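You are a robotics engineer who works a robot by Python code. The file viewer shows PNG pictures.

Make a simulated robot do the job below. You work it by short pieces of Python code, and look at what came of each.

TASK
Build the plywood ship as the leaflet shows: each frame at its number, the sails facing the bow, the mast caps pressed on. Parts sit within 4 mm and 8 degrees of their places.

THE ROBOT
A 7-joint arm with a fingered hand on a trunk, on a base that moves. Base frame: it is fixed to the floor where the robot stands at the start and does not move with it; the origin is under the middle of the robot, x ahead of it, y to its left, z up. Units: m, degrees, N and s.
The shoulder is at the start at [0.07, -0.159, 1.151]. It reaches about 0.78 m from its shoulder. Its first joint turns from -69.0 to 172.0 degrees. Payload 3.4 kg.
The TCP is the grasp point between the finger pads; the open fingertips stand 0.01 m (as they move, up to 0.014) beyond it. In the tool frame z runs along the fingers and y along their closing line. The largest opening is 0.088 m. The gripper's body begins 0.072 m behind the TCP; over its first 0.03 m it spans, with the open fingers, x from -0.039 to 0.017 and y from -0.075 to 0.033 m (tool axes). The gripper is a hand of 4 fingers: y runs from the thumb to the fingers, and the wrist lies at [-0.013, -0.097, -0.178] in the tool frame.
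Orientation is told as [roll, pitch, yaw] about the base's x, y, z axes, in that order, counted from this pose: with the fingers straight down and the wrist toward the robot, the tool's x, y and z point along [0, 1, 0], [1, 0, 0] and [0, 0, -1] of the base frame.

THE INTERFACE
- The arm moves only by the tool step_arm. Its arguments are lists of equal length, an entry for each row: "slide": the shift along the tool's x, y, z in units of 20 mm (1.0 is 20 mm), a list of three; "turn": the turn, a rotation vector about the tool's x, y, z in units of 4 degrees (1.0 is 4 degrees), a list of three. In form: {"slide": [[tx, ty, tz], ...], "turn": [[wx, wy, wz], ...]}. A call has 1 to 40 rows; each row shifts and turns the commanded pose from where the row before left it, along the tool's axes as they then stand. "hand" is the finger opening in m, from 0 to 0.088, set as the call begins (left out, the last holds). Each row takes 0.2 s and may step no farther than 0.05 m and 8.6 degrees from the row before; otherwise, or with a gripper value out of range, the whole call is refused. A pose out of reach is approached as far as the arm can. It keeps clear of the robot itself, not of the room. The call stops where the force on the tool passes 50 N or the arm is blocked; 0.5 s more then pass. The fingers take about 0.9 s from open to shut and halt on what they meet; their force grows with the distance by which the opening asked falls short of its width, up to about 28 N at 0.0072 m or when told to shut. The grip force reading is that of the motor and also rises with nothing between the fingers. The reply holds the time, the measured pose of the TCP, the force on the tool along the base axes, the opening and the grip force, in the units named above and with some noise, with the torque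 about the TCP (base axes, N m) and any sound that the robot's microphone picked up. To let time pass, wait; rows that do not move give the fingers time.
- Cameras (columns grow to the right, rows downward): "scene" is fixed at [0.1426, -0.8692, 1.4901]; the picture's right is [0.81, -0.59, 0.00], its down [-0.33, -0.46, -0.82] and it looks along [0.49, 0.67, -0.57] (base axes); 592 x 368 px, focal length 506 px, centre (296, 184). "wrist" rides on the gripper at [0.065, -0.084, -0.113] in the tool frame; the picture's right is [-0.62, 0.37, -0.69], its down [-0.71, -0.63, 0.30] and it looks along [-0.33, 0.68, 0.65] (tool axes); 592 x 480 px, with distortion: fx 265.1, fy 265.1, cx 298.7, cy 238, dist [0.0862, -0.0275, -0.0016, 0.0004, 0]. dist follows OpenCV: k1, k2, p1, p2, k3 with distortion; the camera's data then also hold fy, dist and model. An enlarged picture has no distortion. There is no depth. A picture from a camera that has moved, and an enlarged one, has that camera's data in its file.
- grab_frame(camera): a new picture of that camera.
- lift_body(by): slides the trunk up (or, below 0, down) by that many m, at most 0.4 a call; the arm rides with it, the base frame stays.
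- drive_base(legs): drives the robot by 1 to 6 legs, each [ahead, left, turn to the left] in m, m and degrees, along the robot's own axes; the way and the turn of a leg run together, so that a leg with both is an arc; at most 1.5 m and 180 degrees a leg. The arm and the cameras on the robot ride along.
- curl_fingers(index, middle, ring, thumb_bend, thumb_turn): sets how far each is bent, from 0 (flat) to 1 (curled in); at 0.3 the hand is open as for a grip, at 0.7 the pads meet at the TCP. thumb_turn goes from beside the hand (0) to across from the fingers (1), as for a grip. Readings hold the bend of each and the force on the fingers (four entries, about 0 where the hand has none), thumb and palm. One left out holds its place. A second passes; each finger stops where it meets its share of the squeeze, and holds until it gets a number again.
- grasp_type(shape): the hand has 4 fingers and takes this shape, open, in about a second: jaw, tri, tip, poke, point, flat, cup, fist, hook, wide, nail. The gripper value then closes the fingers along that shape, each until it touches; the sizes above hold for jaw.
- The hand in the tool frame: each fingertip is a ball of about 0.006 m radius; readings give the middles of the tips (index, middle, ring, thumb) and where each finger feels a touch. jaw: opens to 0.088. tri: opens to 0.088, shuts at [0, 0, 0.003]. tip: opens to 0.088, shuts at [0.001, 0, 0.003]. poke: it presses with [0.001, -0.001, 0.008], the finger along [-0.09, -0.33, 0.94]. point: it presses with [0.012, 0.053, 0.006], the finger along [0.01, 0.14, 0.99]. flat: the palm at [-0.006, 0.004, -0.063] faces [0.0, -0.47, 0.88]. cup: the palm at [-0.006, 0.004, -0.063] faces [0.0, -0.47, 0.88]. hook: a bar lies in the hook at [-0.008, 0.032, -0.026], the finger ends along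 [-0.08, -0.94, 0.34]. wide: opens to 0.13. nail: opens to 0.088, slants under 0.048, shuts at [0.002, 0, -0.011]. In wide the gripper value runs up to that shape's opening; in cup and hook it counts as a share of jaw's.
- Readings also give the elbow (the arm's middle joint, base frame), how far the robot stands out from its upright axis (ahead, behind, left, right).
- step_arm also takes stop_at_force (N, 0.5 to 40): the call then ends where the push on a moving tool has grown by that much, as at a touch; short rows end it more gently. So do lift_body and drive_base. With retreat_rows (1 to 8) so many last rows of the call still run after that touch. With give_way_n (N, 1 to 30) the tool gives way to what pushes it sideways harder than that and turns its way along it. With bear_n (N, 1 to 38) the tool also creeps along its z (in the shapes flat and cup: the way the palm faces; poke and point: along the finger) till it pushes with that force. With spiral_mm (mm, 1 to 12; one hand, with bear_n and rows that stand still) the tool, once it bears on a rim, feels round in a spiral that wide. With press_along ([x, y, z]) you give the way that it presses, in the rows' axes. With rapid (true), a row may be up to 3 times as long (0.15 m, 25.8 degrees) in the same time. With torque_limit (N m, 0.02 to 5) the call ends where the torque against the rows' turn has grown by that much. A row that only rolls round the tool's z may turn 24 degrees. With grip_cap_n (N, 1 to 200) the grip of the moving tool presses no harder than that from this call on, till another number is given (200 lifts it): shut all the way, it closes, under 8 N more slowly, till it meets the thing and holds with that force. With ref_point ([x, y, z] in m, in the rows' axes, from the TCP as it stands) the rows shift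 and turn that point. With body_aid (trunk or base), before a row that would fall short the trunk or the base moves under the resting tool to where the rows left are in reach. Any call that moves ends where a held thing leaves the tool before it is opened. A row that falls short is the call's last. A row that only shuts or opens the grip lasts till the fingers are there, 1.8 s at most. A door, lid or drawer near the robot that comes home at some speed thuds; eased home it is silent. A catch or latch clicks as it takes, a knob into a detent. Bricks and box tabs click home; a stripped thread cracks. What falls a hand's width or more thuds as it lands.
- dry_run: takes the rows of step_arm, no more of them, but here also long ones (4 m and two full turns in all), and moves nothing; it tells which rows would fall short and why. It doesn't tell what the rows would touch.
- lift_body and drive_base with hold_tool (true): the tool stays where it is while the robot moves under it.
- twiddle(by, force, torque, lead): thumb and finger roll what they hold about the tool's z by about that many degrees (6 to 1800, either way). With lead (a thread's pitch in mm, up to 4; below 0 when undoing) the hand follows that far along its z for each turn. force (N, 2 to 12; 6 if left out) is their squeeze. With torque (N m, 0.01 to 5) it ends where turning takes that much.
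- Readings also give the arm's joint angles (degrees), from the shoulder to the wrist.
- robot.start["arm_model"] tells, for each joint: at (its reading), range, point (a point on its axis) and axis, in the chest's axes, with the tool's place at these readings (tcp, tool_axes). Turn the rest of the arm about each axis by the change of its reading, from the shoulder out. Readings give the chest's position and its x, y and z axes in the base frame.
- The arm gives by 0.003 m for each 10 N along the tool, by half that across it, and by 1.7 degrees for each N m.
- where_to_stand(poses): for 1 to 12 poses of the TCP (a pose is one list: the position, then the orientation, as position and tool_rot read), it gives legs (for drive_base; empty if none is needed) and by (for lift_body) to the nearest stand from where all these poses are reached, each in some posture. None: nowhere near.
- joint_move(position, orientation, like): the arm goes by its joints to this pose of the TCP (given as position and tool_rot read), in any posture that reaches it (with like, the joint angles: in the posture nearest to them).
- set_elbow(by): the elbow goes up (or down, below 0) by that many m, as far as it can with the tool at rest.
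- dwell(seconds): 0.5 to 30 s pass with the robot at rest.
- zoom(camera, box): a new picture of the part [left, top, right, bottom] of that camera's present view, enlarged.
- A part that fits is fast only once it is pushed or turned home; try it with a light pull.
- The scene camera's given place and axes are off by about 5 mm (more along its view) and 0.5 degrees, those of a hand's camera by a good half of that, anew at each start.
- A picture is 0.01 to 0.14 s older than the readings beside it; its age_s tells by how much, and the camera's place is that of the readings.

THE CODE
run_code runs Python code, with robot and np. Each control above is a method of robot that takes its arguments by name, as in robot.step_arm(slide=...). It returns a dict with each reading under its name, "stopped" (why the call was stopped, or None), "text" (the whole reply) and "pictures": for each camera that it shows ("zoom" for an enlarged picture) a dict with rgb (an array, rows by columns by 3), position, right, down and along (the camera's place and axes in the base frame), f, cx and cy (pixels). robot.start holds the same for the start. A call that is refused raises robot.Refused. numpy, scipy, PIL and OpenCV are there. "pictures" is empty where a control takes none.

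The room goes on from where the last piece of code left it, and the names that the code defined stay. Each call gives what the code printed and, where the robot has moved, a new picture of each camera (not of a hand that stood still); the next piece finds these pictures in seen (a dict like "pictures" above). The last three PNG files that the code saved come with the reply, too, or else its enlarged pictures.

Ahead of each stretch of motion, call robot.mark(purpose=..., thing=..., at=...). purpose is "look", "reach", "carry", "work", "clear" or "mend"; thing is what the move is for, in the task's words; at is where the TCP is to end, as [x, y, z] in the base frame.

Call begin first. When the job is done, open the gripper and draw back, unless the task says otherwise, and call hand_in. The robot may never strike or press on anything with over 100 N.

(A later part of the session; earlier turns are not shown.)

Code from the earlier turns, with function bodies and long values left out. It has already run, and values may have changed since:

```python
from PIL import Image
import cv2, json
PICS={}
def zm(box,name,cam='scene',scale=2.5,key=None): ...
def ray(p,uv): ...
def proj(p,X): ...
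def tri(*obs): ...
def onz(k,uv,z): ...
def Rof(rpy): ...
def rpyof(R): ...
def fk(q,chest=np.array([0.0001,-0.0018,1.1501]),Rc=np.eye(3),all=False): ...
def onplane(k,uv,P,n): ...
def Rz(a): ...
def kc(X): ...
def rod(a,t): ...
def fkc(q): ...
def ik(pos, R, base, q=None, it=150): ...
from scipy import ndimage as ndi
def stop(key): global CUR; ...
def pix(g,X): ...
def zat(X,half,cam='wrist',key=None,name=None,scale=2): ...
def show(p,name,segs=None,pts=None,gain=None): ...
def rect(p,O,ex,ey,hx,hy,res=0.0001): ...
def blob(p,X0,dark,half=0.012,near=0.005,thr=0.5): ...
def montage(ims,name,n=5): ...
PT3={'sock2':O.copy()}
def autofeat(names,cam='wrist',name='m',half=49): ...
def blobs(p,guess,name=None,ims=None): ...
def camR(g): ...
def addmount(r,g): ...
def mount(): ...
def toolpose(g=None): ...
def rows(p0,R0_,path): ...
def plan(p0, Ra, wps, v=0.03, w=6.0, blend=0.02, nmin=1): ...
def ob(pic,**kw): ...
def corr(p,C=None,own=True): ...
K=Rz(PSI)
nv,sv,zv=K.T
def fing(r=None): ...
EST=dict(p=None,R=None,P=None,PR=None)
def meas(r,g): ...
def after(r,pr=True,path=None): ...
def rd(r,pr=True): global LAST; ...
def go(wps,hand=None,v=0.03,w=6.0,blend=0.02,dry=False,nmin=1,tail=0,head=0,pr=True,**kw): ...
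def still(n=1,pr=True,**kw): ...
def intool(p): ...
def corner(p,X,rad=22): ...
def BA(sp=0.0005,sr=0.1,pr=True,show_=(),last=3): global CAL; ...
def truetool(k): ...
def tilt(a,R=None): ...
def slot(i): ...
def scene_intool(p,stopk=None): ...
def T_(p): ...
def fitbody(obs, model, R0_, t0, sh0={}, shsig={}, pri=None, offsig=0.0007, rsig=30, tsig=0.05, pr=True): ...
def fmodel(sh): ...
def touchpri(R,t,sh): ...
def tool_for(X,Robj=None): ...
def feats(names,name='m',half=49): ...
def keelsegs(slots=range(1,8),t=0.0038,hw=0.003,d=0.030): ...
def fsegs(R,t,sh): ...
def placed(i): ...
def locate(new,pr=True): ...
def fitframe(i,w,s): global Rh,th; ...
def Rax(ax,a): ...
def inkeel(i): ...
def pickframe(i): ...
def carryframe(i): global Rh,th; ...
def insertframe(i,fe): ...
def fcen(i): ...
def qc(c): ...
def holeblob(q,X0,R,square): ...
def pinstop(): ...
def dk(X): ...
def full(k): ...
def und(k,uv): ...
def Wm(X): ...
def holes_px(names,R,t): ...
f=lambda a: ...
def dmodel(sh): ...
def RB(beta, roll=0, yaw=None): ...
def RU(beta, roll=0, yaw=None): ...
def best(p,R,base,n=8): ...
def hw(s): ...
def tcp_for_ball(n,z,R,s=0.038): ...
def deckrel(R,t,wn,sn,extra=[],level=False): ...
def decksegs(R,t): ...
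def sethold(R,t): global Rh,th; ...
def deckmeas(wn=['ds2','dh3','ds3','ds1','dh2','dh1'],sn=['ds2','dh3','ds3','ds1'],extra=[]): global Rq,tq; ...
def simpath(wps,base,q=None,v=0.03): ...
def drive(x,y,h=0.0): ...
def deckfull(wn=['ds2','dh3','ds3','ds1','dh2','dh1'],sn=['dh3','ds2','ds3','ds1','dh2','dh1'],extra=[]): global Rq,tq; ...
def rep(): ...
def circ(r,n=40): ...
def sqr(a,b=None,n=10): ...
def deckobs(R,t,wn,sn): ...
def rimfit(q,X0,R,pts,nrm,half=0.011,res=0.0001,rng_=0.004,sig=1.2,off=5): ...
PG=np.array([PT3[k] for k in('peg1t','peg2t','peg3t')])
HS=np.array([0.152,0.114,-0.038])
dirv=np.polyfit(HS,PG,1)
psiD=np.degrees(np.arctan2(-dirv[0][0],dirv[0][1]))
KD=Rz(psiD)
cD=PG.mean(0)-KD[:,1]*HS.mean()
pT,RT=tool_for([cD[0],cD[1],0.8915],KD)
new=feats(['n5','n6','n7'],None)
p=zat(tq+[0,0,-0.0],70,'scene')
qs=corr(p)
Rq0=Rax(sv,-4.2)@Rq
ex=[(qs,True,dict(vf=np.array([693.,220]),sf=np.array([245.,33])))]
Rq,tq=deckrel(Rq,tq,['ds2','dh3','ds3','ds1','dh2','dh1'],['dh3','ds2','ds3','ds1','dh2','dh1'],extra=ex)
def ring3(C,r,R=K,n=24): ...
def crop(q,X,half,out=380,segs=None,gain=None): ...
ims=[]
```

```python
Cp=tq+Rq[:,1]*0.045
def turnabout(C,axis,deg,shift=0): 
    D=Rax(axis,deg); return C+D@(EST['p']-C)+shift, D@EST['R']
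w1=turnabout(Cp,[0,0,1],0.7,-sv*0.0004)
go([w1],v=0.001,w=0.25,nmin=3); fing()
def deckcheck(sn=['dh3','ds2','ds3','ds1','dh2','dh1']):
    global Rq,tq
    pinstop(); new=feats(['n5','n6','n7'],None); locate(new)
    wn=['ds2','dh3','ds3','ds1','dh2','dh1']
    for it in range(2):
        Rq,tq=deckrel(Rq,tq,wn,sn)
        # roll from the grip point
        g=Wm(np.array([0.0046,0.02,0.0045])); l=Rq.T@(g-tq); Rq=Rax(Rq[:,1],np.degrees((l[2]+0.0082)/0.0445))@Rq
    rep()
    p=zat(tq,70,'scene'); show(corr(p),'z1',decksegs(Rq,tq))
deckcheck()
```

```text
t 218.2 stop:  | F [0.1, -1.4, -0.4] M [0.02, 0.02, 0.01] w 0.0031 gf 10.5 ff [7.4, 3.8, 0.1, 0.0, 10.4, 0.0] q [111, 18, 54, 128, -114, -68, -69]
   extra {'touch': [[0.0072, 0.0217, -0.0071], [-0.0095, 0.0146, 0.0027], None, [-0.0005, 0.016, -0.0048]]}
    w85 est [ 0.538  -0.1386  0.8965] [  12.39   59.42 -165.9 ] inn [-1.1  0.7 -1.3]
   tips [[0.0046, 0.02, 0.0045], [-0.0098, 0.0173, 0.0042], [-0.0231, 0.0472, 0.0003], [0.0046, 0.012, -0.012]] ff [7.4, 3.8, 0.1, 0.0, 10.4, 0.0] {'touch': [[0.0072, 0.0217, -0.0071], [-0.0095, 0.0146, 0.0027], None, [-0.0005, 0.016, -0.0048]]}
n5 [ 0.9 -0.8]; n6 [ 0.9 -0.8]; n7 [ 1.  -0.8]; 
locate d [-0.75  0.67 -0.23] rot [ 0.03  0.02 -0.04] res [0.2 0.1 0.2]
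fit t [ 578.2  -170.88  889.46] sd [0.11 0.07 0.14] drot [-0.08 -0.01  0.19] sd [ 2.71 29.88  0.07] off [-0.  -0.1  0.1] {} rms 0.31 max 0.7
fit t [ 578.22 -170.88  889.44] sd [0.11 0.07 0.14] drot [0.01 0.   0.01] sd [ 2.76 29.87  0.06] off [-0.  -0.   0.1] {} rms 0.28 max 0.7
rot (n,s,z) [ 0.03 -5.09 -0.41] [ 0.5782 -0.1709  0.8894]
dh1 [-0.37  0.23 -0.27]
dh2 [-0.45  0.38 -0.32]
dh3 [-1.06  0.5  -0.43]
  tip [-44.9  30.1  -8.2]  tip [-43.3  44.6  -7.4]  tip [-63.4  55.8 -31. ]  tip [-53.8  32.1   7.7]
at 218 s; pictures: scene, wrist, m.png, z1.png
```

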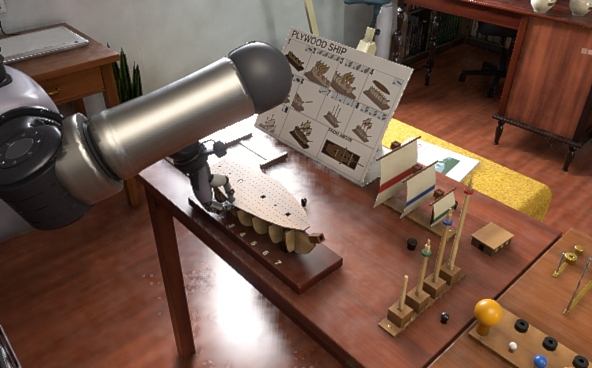

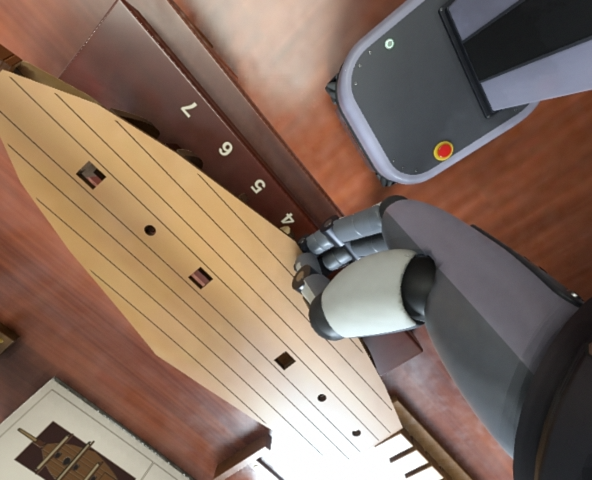

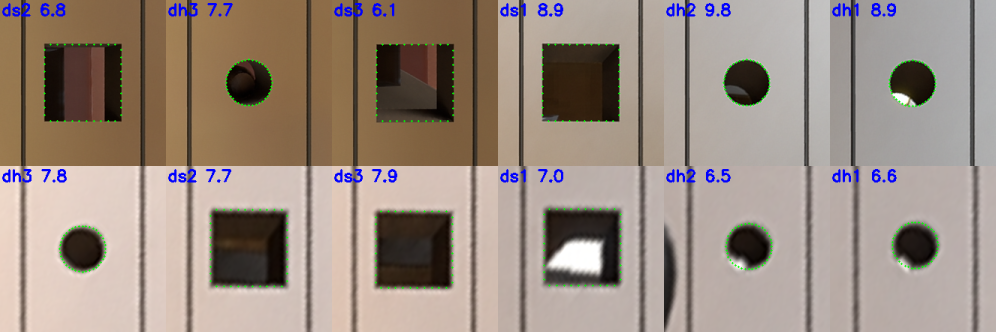

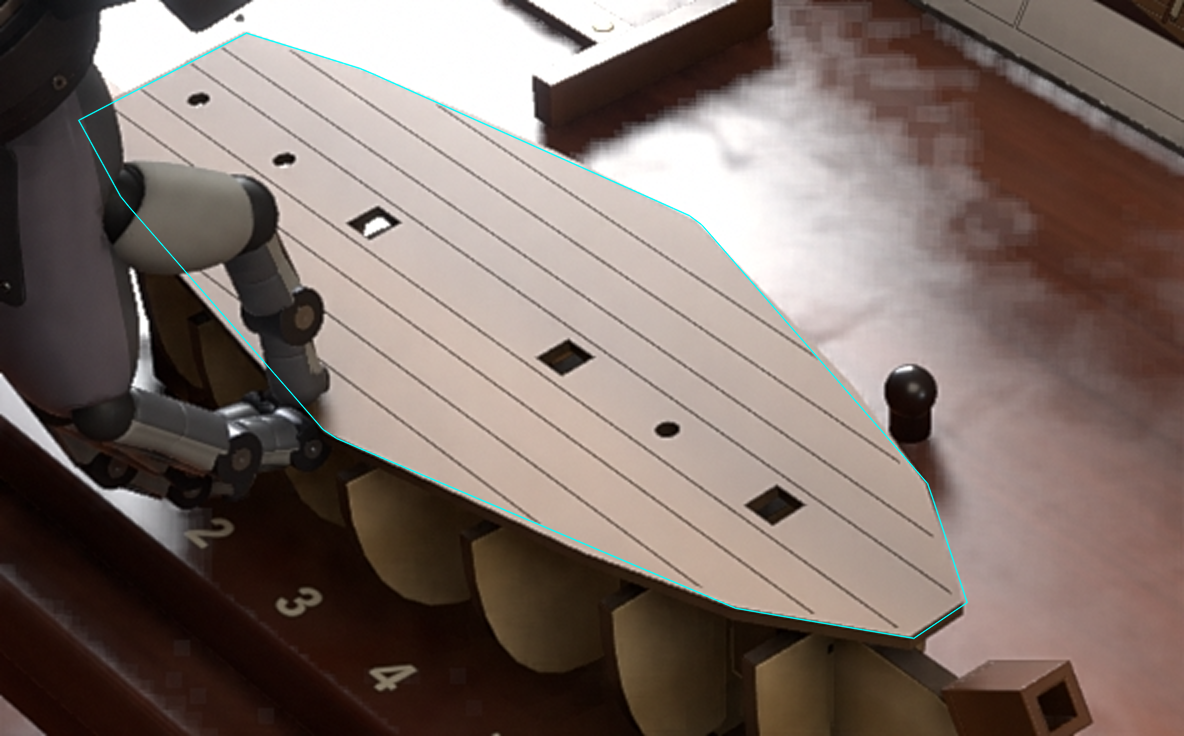

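```python
Cp=tq+Rq[:,1]*0.06
w1=turnabout(Cp,[0,0,1],0.25,-sv*0.0006+nv*0.0009)
go([w1],v=0.0004,w=0.25,nmin=3); fing()
deckcheck()
```

```text
t 220.3 stop:  | F [-0.5, -0.5, -0.3] M [-0.01, 0.03, -0.03] w 0.003 gf 10.3 ff [6.6, 4.4, 0.0, 0.0, 9.6, 0.0] q [111, 18, 54, 128, -114, -67, -70]
   extra {'touch': [[0.0073, 0.0214, -0.0052], [-0.0094, 0.0139, 0.0008], None, [0.0004, 0.0158, -0.0046]]}
    w86 est [ 0.5383 -0.1387  0.896 ] [  12.3    59.37 -165.75] inn [-0.8 -1.  -1.9]
   tips [[0.0046, 0.02, 0.0045], [-0.0107, 0.0184, 0.0039], [-0.0231, 0.0472, 0.0003], [0.0046, 0.012, -0.012]] ff [6.6, 4.4, 0.0, 0.0, 9.6, 0.0] {'touch': [[0.0073, 0.0214, -0.0052], [-0.0094, 0.0139, 0.0008], None, [0.0004, 0.0158, -0.0046]]}
n5 [-0.2 -0.2]; n6 [-0.3 -0.3]; n7 [-0.4 -0.4]; 
locate d [ 0.29  0.23 -0.28] rot [ 0.02 -0.01  0.04] res [0.5 0.1 0.6]
fit t [ 579.79 -170.8   882.96] sd [0.11 0.07 0.14] drot [1.49 0.14 0.15] sd [ 2.81 29.87  0.42] off [1.3 2.4 1.5] {} rms 5.73 max 14.9
fit t [ 579.9  -171.28  881.33] sd [0.11 0.07 0.14] drot [1.2  0.11 0.08] sd [ 2.86 29.84  1.12] off [-0.3 -0.3 -0.2] {} rms 0.26 max 0.6
rot (n,s,z) [ 2.75  2.84 -0.11] [ 0.5799 -0.1713  0.8813]
dh1 [ 0.1  -0.32 -1.21]
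dh2 [ 0.18 -0.13 -3.06]
dh3 [  0.18   0.16 -10.33]
  tip [-44.   29.9  -8.2]  tip [-43.2  45.2  -8.9]  tip [-59.1  54.5 -34.5]  tip [-54.9  32.6   6.3]
at 220 s; pictures: scene, wrist, m.png, z1.png
```

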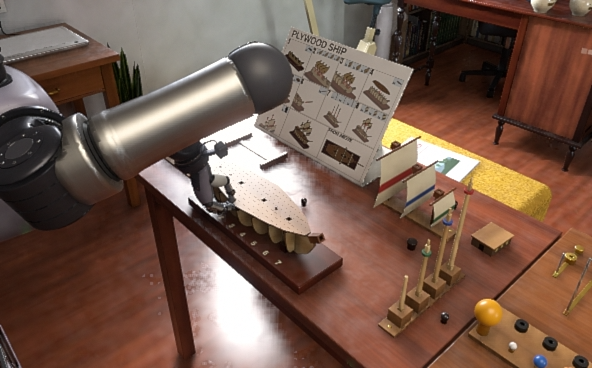

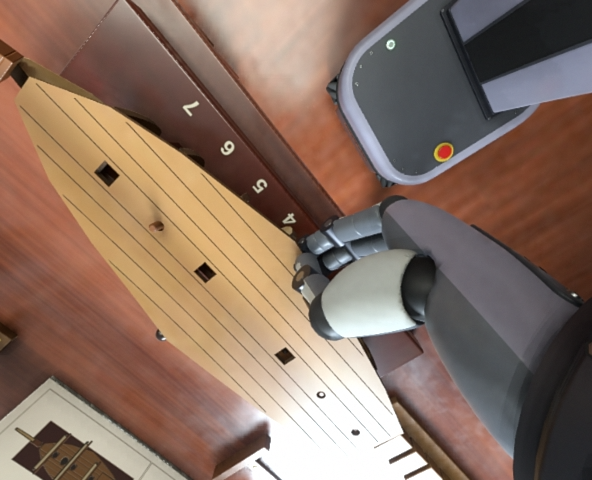

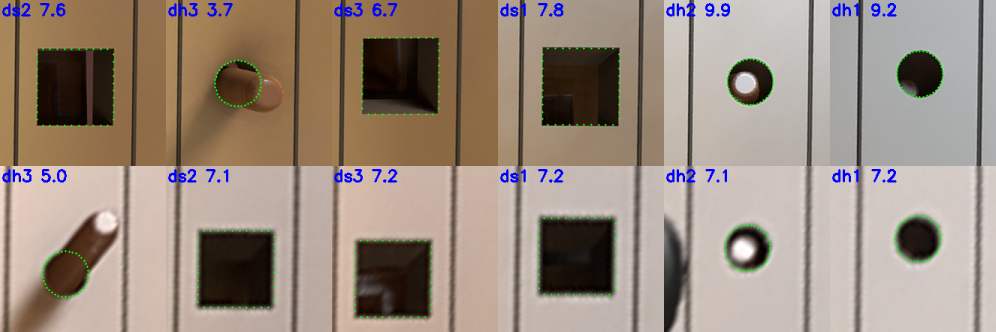

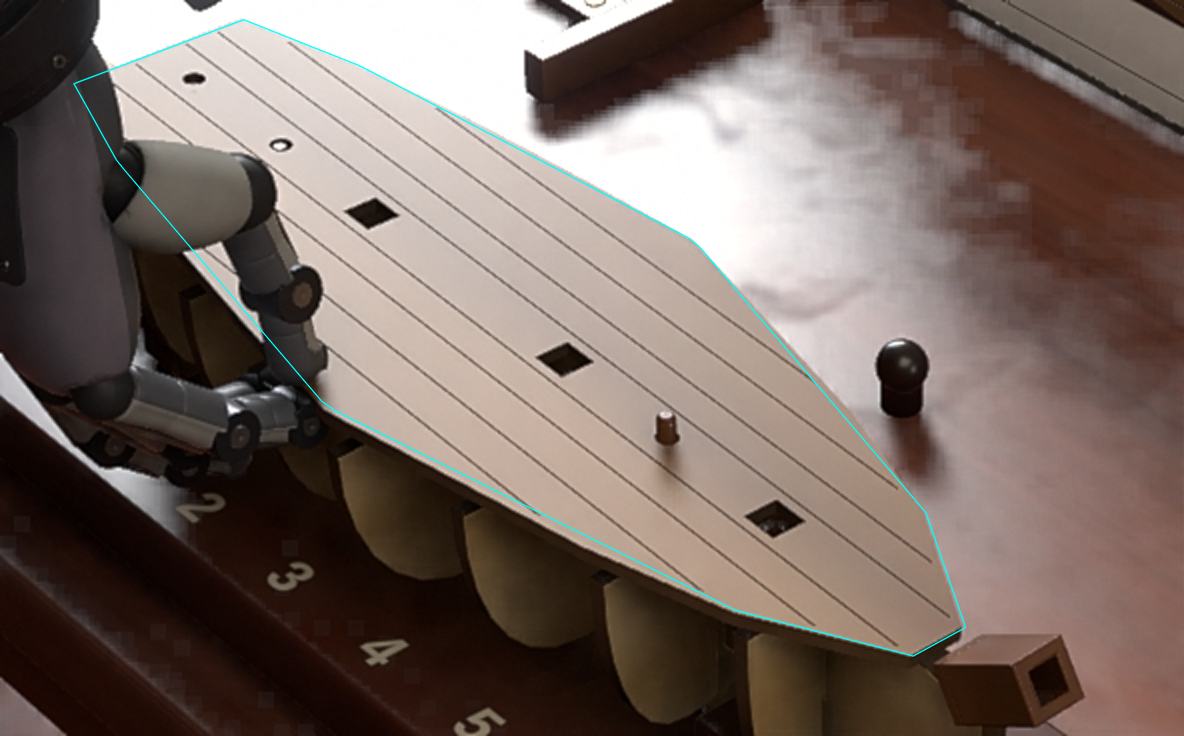

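```python
p0=EST['p'].copy()
go([(p0+[0,0,-0.0095],None)],v=0.003,stop_at_force=3); fing()
Rq=KD.copy(); tq=np.array([cD[0],cD[1],0.8755])
deckcheck(sn=['ds2','ds3','ds1'])
```

```text
t 221.9 stop:  | F [0.3, 0.5, 0.0] M [-0.01, 0.01, 0.01] w 0.003 gf 10.7 ff [6.5, 4.7, 0.0, 0.0, 9.7, 0.1] q [110, 17, 53, 127, -116, -67, -69]
   extra {'touch': [[0.0066, 0.0215, -0.0065], [-0.0087, 0.0142, 0.0022], None, [-0.0003, 0.016, -0.0047]]}
    w87 est [ 0.5386 -0.1387  0.8862] [  12.25   59.37 -165.75] inn [ 0.1 -1.4 -0.2]
   tips [[0.0046, 0.02, 0.0045], [-0.0107, 0.0184, 0.0039], [-0.0231, 0.0472, 0.0003], [0.0038, 0.013, -0.0113]] ff [6.5, 4.7, 0.0, 0.0, 9.7, 0.1] {'touch': [[0.0066, 0.0215, -0.0065], [-0.0087, 0.0142, 0.0022], None, [-0.0003, 0.016, -0.0047]]}
n5 [-0.3 -0.3]; n6 [-0.4 -0.3]; n7 [-0.5 -0.3]; 
locate d [0.31 0.31 0.08] rot [ 0.   -0.01  0.03] res [0.3 0.1 0.3]
fit t [ 579.96 -171.13  875.54] sd [0.12 0.07 0.15] drot [0.43 0.04 0.02] sd [ 2.88 29.86  0.13] off [-0.2  0.   0.1] {} rms 0.22 max 0.5
fit t [ 580.   -171.13  875.48] sd [0.12 0.07 0.15] drot [0.03 0.   0.02] sd [ 2.89 29.86  0.25] off [-0.2  0.   0.1] {} rms 0.25 max 0.5
rot (n,s,z) [ 0.46 -0.24 -0.16] [ 0.58   -0.1711  0.8755]
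dh1 [  0.38  -0.17 -13.14]
dh2 [  0.46  -0.02 -13.47]
dh3 [  0.52   0.1  -14.69]
  tip [-44.1  30.   -8.2]  tip [-43.4  45.4  -8.3]  tip [-60.7  55.6 -32.7]  tip [-54.2  32.8   5.6]
at 222 s; pictures: scene, wrist, m.png, z1.png
```

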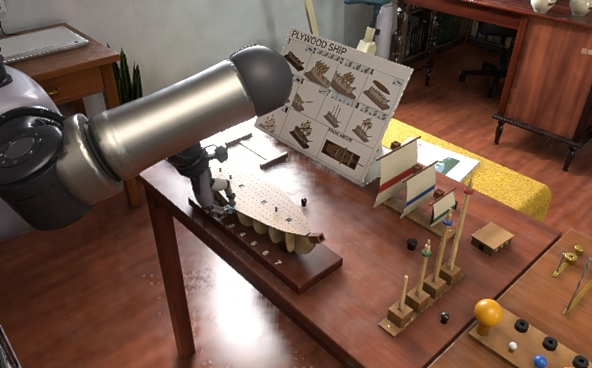

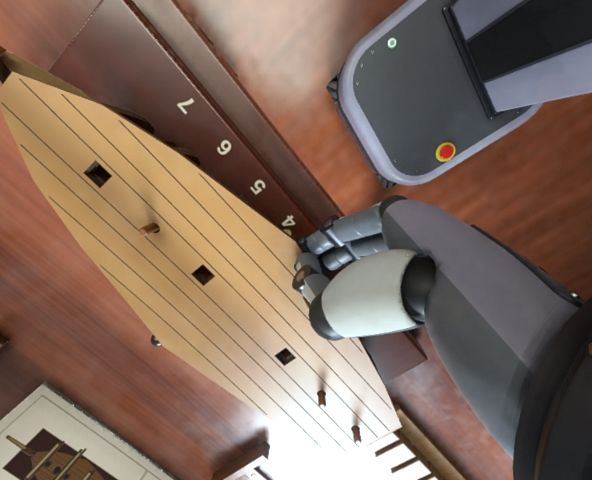

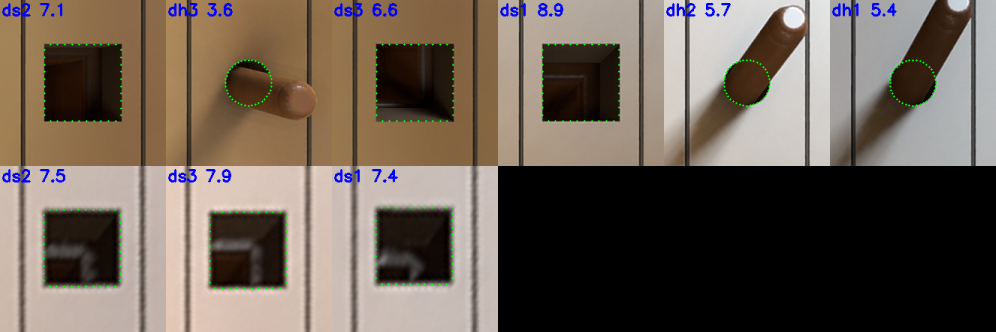

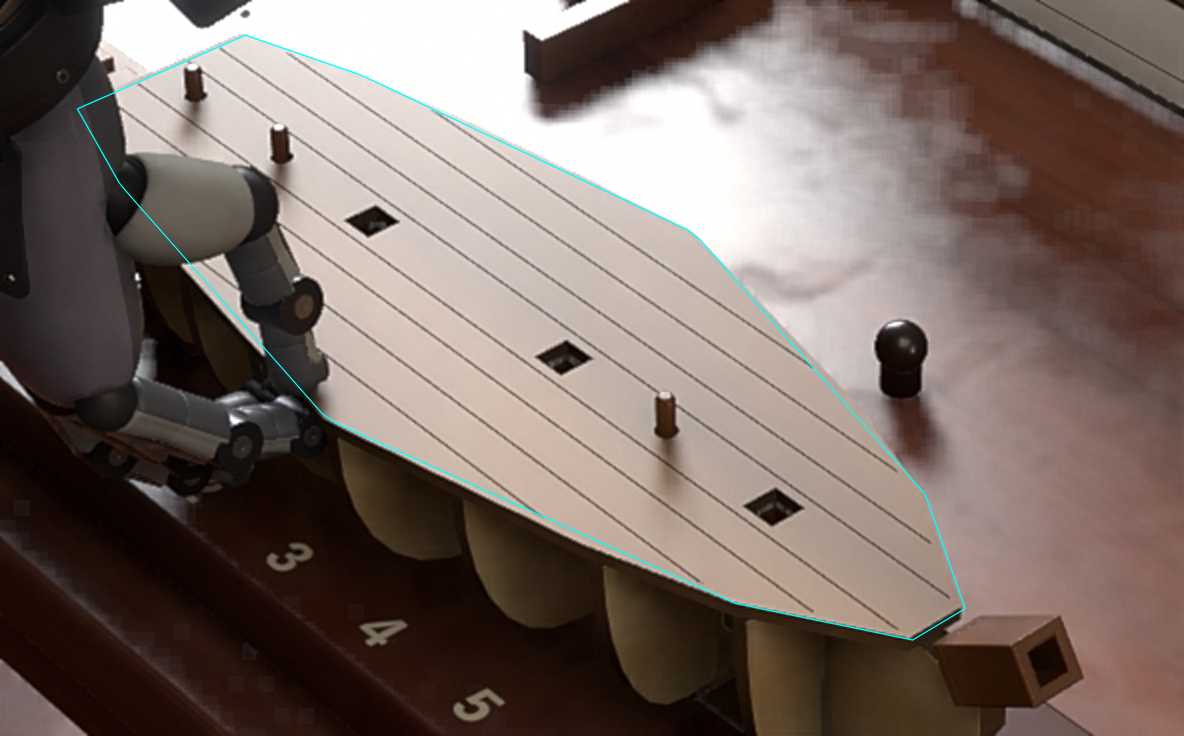

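```python
robot.mark(purpose='clear',thing='deck',at=(EST['p']-nv*0.03).round(4).tolist())
after(robot.grasp_type(shape='jaw'),path=[(EST['p'],EST['R'])]); fing()
pinstop(); new=feats(['n5','n6','n7'],None); locate(new)
Rq,tq=deckrel(KD,np.array([cD[0],cD[1],0.8745]),['ds2','dh3','ds3','dh2','dh1'],['ds2','ds3','ds1'],level=True); rep()
p=zat(tq,70,'scene'); show(corr(p),'z1',decksegs(Rq,tq))
```

```text
t 222.8 stop:  | F [0.2, -0.3, -0.5] M [-0.01, -0.02, -0.03] w 0.0805 gf 0.0 ff [0.0, 0.0, 0.0, 0.0, 0.0, 0.0] q [110, 17, 53, 127, -116, -67, -69]
    w88 est [ 0.5388 -0.1385  0.8863] [  12.23   59.38 -165.71] inn [-0.5 -1.3 -0.1]
   tips [[0.0042, 0.0482, 0.003], [-0.0092, 0.0484, 0.0041], [-0.0233, 0.051, 0.0002], [0.0004, -0.0463, 0.0024]] ff [0.0, 0.0, 0.0, 0.0, 0.0, 0.0] {}
n5 [ 0.2 -0.4]; n6 [ 0.1 -0.3]; n7 [ 0.  -0.2]; 
locate d [-0.13  0.32  0.14] rot [-0.    0.    0.02] res [0.5 0.  0.3]
fit t [ 579.99 -171.28  874.16] sd [0.13 0.08 0.17] drot [-0.02 -0.    0.05] sd [0.1  0.06 0.07] off [-0.2  0.   0.1] {} rms 0.19 max 0.5
rot (n,s,z) [-0.02  0.   -0.14] [ 0.58   -0.1713  0.8742]
dh1 [  0.28  -0.35 -15.74]
dh2 [  0.38  -0.2  -15.75]
dh3 [  0.48  -0.08 -15.68]
  tip [-59.7  28.8 -30.2]  tip [-58.4  42.  -32.4]  tip [-62.7  56.1 -34.2]  tip [-12.5  39.9  51. ]
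at 225 s; pictures: scene, wrist, m.png, z1.png
```

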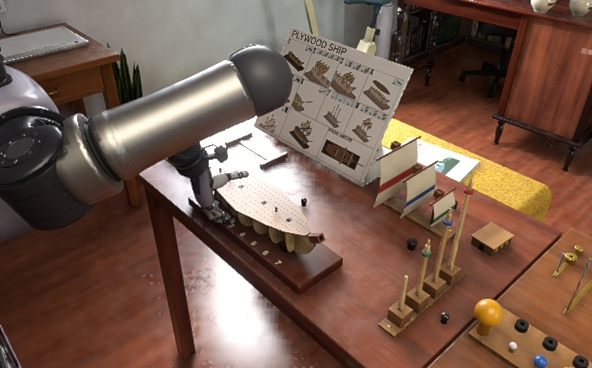

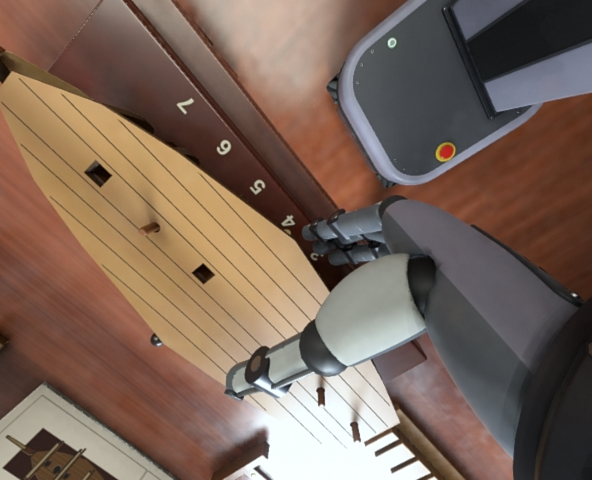

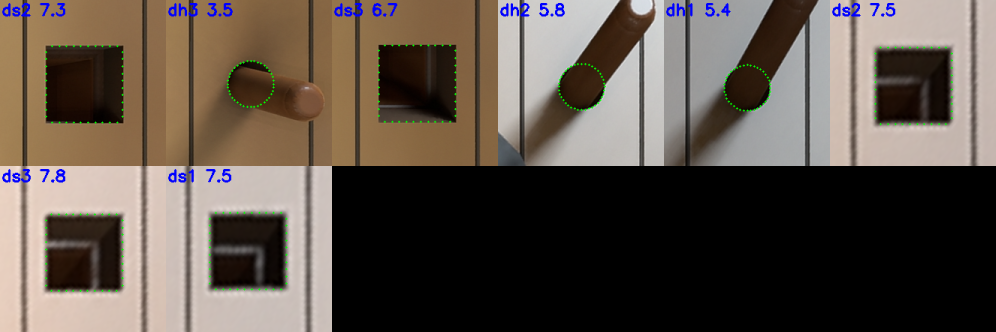

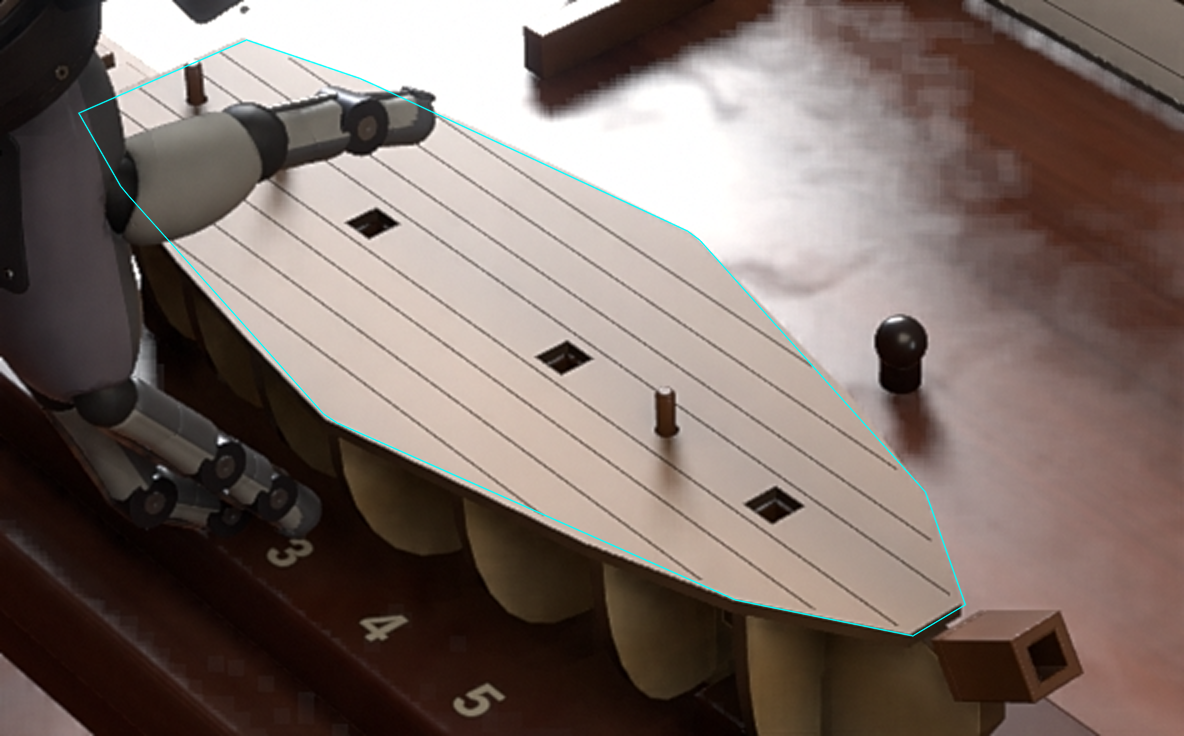

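```python
print({k:v.round(4).tolist() for k,v in PT3.items() if not k.startswith(('n','f'))})
print(list(PICS.keys()))
p=zat(np.array([0.8067,-0.3778,0.79]),49,'scene','s88_capstan','z1')
p=zat(np.array([0.953,-0.47,0.795]),49,'scene','s88_cabin','z2')
r=robot.zoom(camera='scene',box=[255,60,400,190]); Image.fromarray(cv2.resize(r['pictures']['zoom']['rgb'],None,fx=2,fy=2,interpolation=cv2.INTER_CUBIC)).save('z3.png')
```

```text
{'sock2': [0.5796, -0.1717, 0.8703], 'sock1': [0.5721, -0.0959, 0.8703], 'sock3': [0.5869, -0.2474, 0.8703], 'dh1': [0.7444, 0.2735, 0.8006], 'roofF': [0.9871, -0.4404, 0.8037], 'cap3': [0.7081, -0.5469, 0.7937], 'btop': [0.7431, -0.4893, 0.9805], 'screw3': [0.8717, -0.2198, 0.7891], 'capstan': [0.8068, -0.3782, 0.7986], 'rblock': [0.8844, -0.2345, 0.9398], 'gblock': [0.8956, -0.3572, 0.8771], 'bsp': [0.6437, -0.499, 0.8903], 'dh2': [0.748, 0.2357, 0.8006], 'screw': [0.6188, -0.5012, 0.786], 'cap2': [0.9897, -0.3412, 0.7937], 'roofR': [0.9881, -0.4952, 0.8037], 'bblock': [0.8907, -0.2952, 0.9098], 'cap1': [0.7163, -0.1279, 0.7937], 'gtop': [0.6934, -0.494, 0.9404], 'screw2': [0.9092, -0.3976, 0.7888], 'rtop': [0.7931, -0.4841, 1.0201], 'peg1t': [0.565, -0.0197, 0.8858], 'peg2t': [0.5685, -0.0577, 0.8859], 'peg3t': [0.5832, -0.2091, 0.8859], 'dh3': [0.7626, 0.0839, 0.8006], 'ds1': [0.7518, 0.1978, 0.8007], 'ds2': [0.7592, 0.1222, 0.8006], 'ds3': [0.7665, 0.0462, 0.8006]}
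['w0_keel', 'w0_mast', 's0_keel', 's0_mast', 's0_sail', 's0_rack', 's0_deck', 's0_cabin', 's0', 'l5', 'w0_slots', 's0_keelA', 'w1_mast', 'w2_rack', 's2_hand', 'w3_rack', 'w3_rack2', 's3', 'w4_a', 'w4_b', 's4', 's5', 'w5_b', 'w7_a', 'w8_a', 'w9_a', 'w10_a', 's10', 'w10_b', 'w11_a', 'w11_b', 'w12_a', 'w13_a', 'w17_a', 'sw17', 'w19_a', 'w23_a', 'sw23', 'w25_a', 'w29_a', 'sw29', 'w29_cap1', 'w31_a', 'w35_a', 'sw35', 'w35_cap1', 'w37_a', 'w37_f', 's37_f', 'w38_a', 'w39_a', 'w41_a', 'sw41', 'w42_a', 'w43_a', 'w43_b', 'w44_b', 'w45_a', 'w49_a', 'sw49', 'w49_bow', 'w52_a', 'w56_a', 'sw56', 'w56_bow', 'w59_a', 'w59_bow', 's59_bow', 's59_deck', 'w61_a', 'w61_b', 'sw61', 'sw63', 'sw64', 'w64_a', 'sw67', 'sw68', 'sw70', 'sw71', 'sw73', 'w73_a', 'sw76', 'w76_a', 'sw77', 'w77_a']
at 229 s; pictures: z1.png, z2.png, z3.png
```

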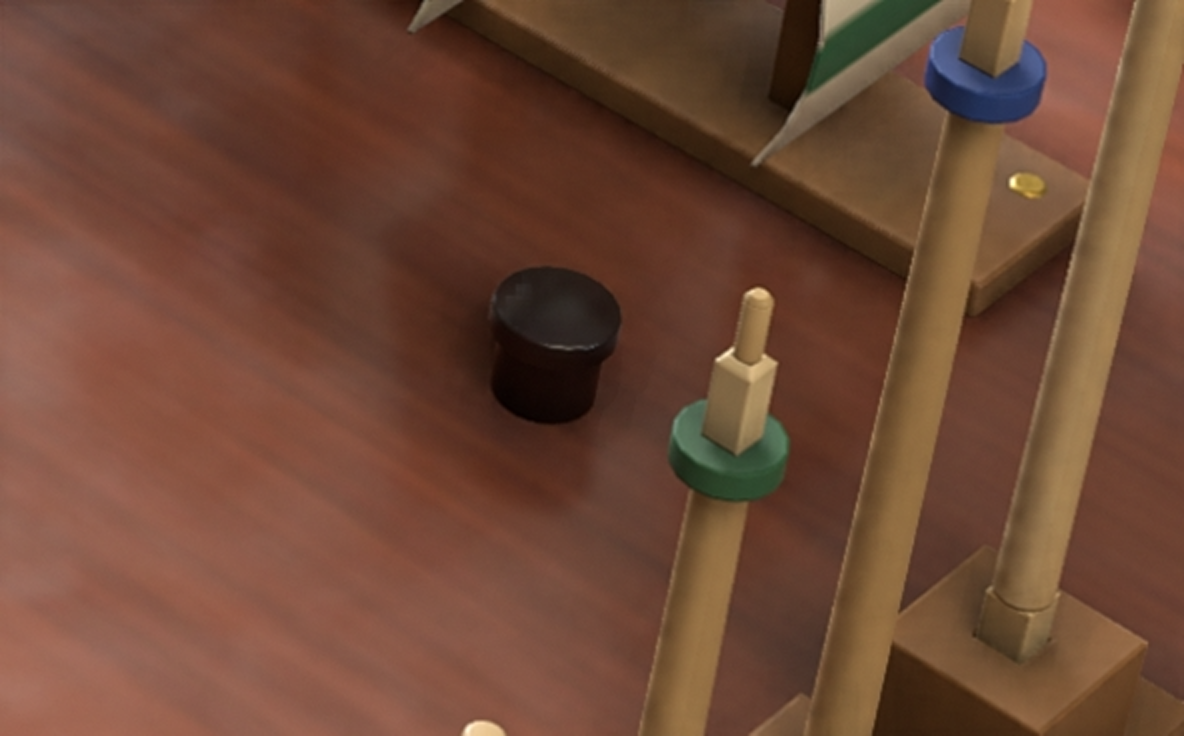

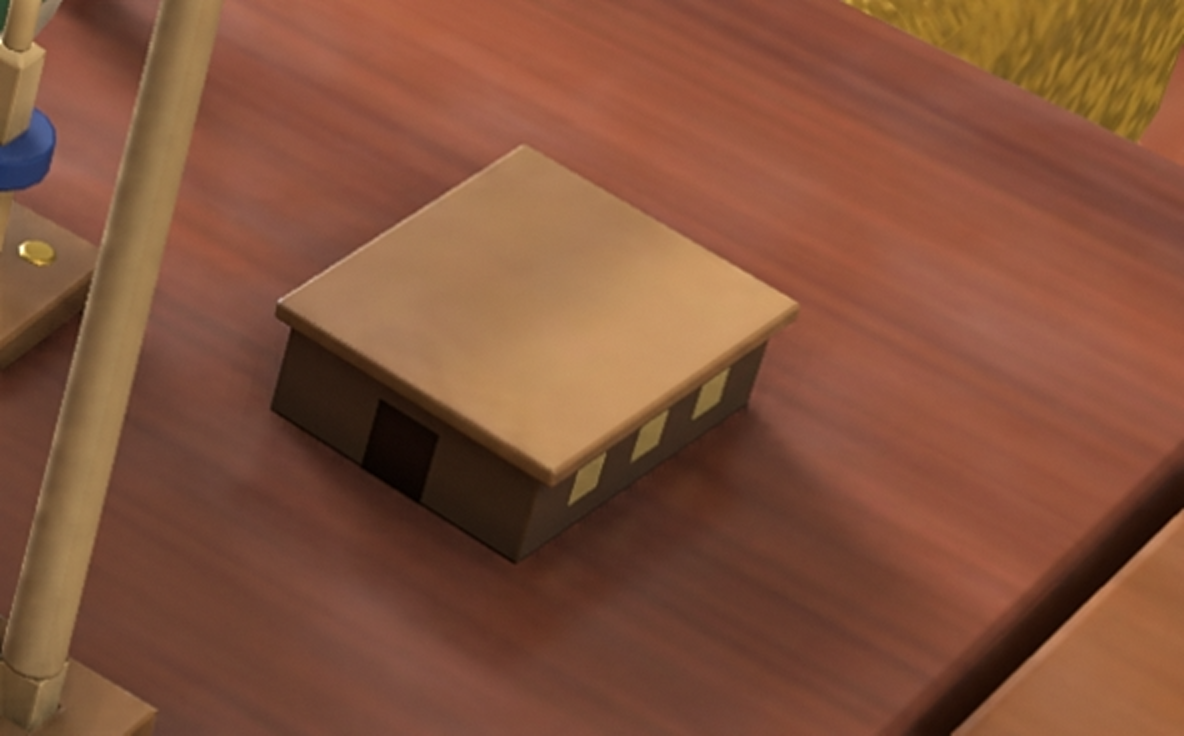

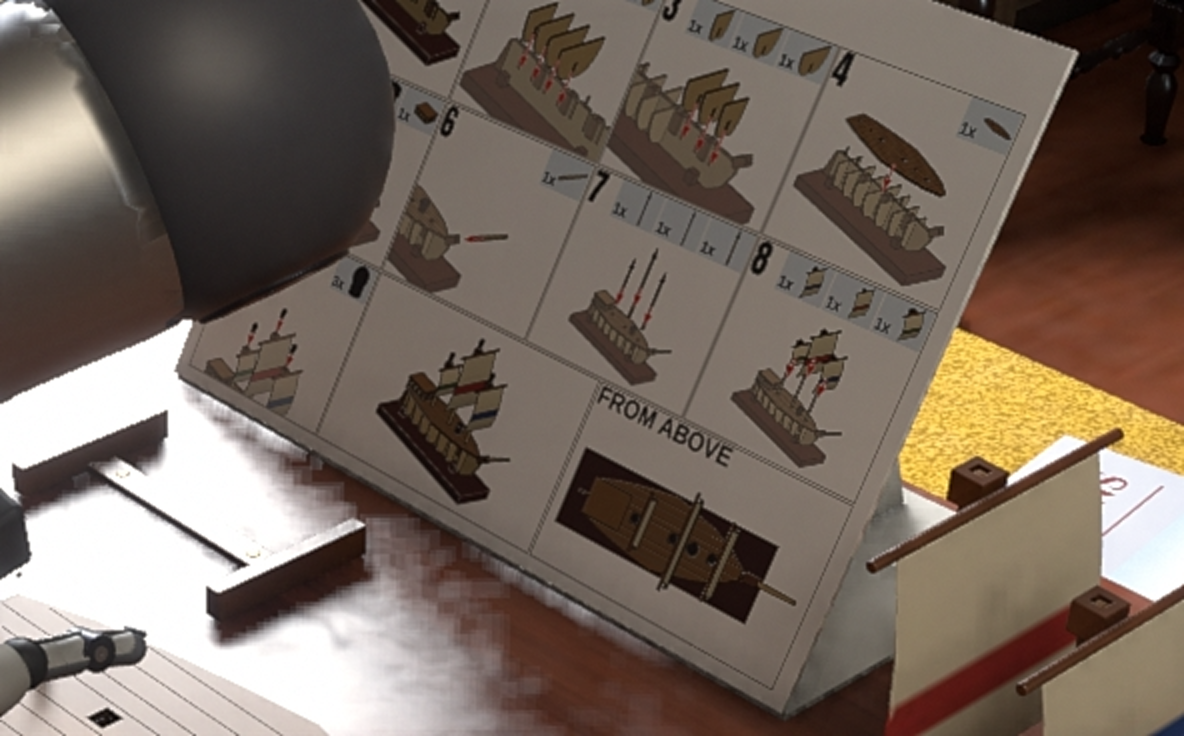

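```python
a=robot.grab_frame(camera='scene')['pictures']['scene']['rgb'].astype(float)
r=robot.zoom(camera='wrist',box=[5,400,115,480]); pl=dict(r['pictures']['zoom']); pl.update(scale=2,cam='wrist',stop=CUR); show(pl,'z1'); PICS['w88_leaf']=pl
r=robot.zoom(camera='scene',box=[312,130,372,176]); pl2=dict(r['pictures']['zoom']); pl2.update(scale=2,cam='scene',stop='scene'); show(pl2,'z2',gain=0.6); PICS['s88_leaf']=pl2
print(r['text'][:900])
q=corr(PICS['s88_cabin'])
TZ=0.7803
B=[onz(q,uv,TZ) for uv in[(271,409),(515,562),(748,406)]]; print(B, np.linalg.norm(B[0]-B[1]),np.linalg.norm(B[2]-B[1]),(B[0]+B[2])/2)
for z in(0.802,0.804,0.806):
    T=[onz(q,uv,z) for uv in[(277,302),(553,474),(799,303),(524,144)]]; print(z,np.mean(T,0),[round(np.linalg.norm(T[i]-T[i-1]),4) for i in range(4)],np.degrees(np.arctan2(*(T[2]-T[1]+T[3]-T[0])[1::-1])))
```

```text
8.00 times; it has an f, cx and cy of its own
[array([ 0.9183, -0.444 ,  0.7803]), array([ 0.9194, -0.4933,  0.7803]), array([ 0.9864, -0.4931,  0.7803])] 0.049384812842683624 0.06699032273135558 [ 0.9523 -0.4685  0.7803]
0.802 [ 0.9546 -0.467   0.802 ] [np.float64(0.0719), np.float64(0.0555), np.float64(0.0723), np.float64(0.0553)] 1.167417892666603
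0.804 [ 0.9522 -0.4682  0.804 ] [np.float64(0.0716), np.float64(0.0554), np.float64(0.072), np.float64(0.0551)] 1.1674178926666385
0.806 [ 0.9498 -0.4694  0.806 ] [np.float64(0.0714), np.float64(0.0552), np.float64(0.0718), np.float64(0.0549)] 1.1674178926666086
at 232 s; pictures: z1.png, z2.png
```

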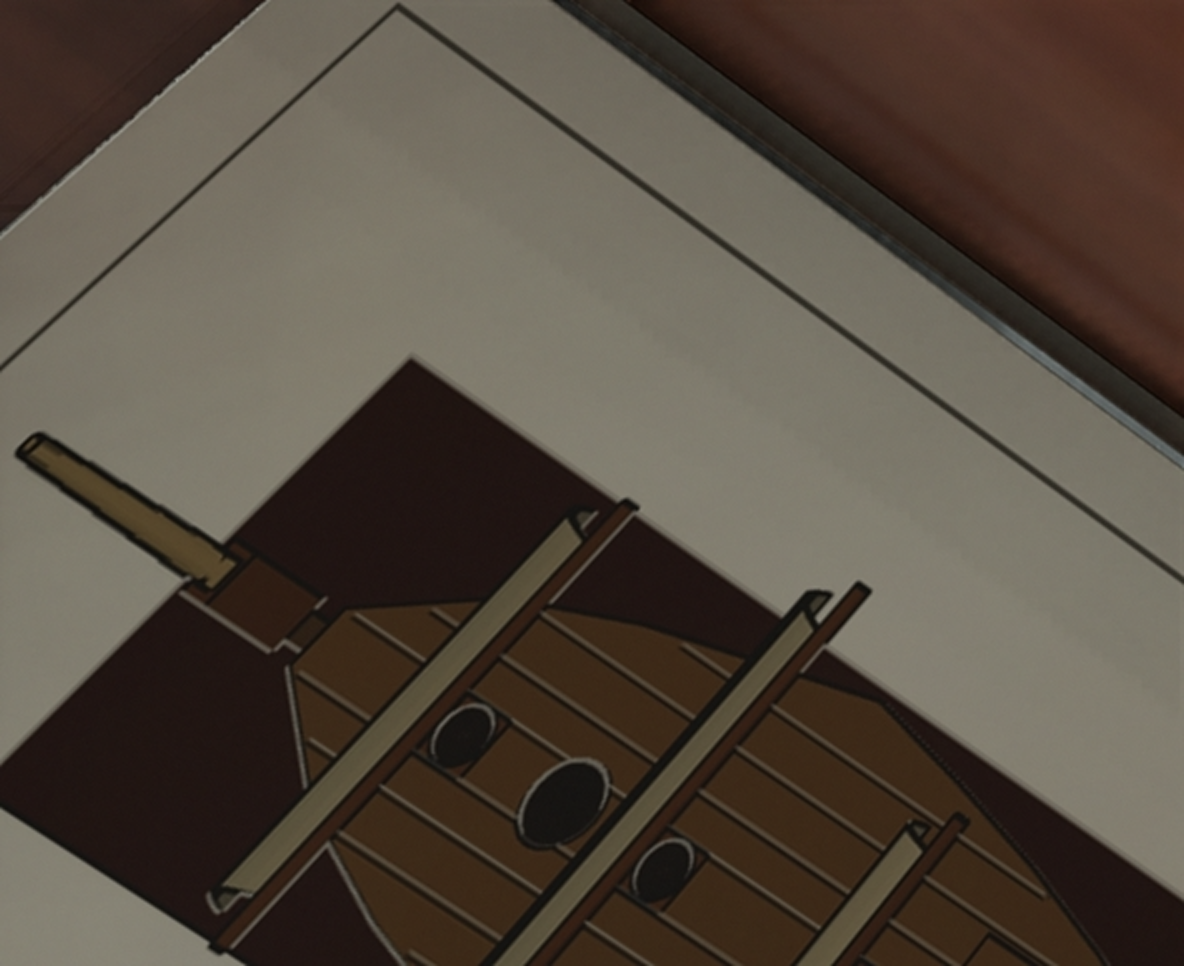

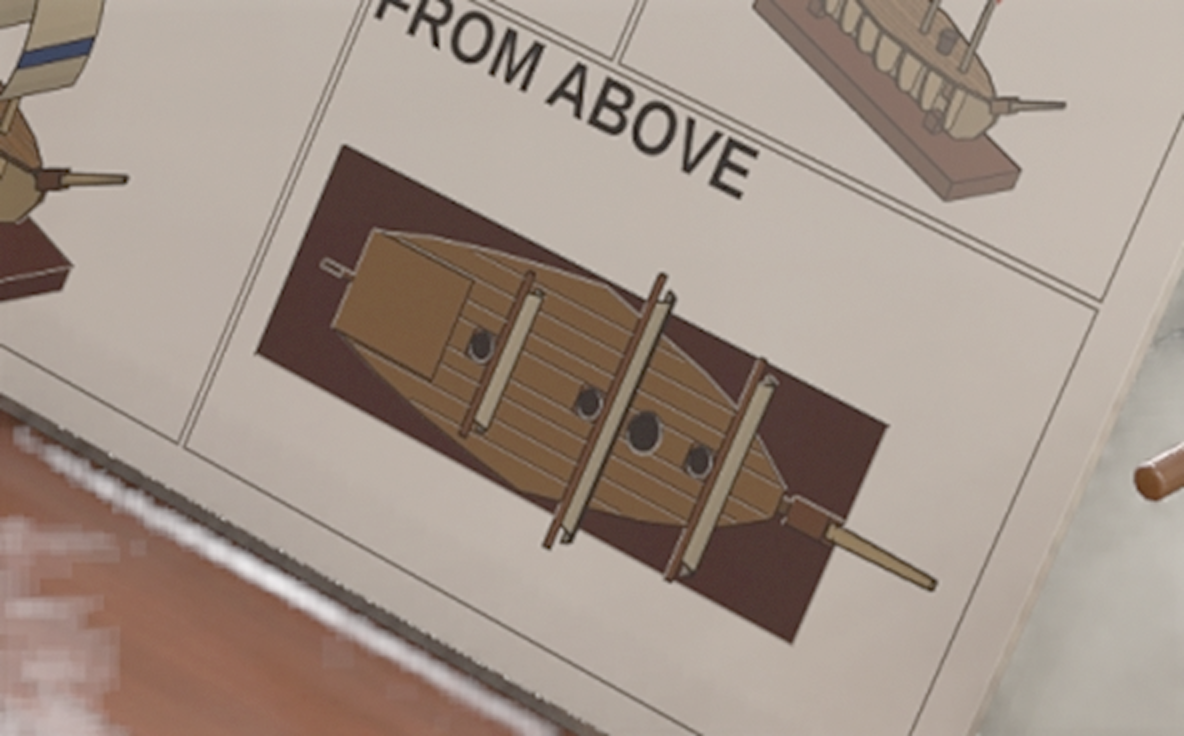

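```python
p=zat(np.array([0.89,-0.34,0.85]),49,'scene','s88_gsail','z1')
p=zat(np.array([0.885,-0.26,0.90]),60,'scene','s88_rsail','z2')
b=robot.grab_frame(camera='scene')['pictures']['scene']['rgb'].astype(float)
d=ndi.gaussian_filter(np.abs(a-b).mean(2),1); print(d.max(),np.unravel_index(d.argmax(),d.shape))
Image.fromarray(cv2.resize(np.clip(d*15,0,255).astype(np.uint8),None,fx=2,fy=2)).save('z3.png')
```

```text
22.402594232403747 (np.int64(148), np.int64(215))
at 235 s; pictures: z1.png, z2.png, z3.png
```

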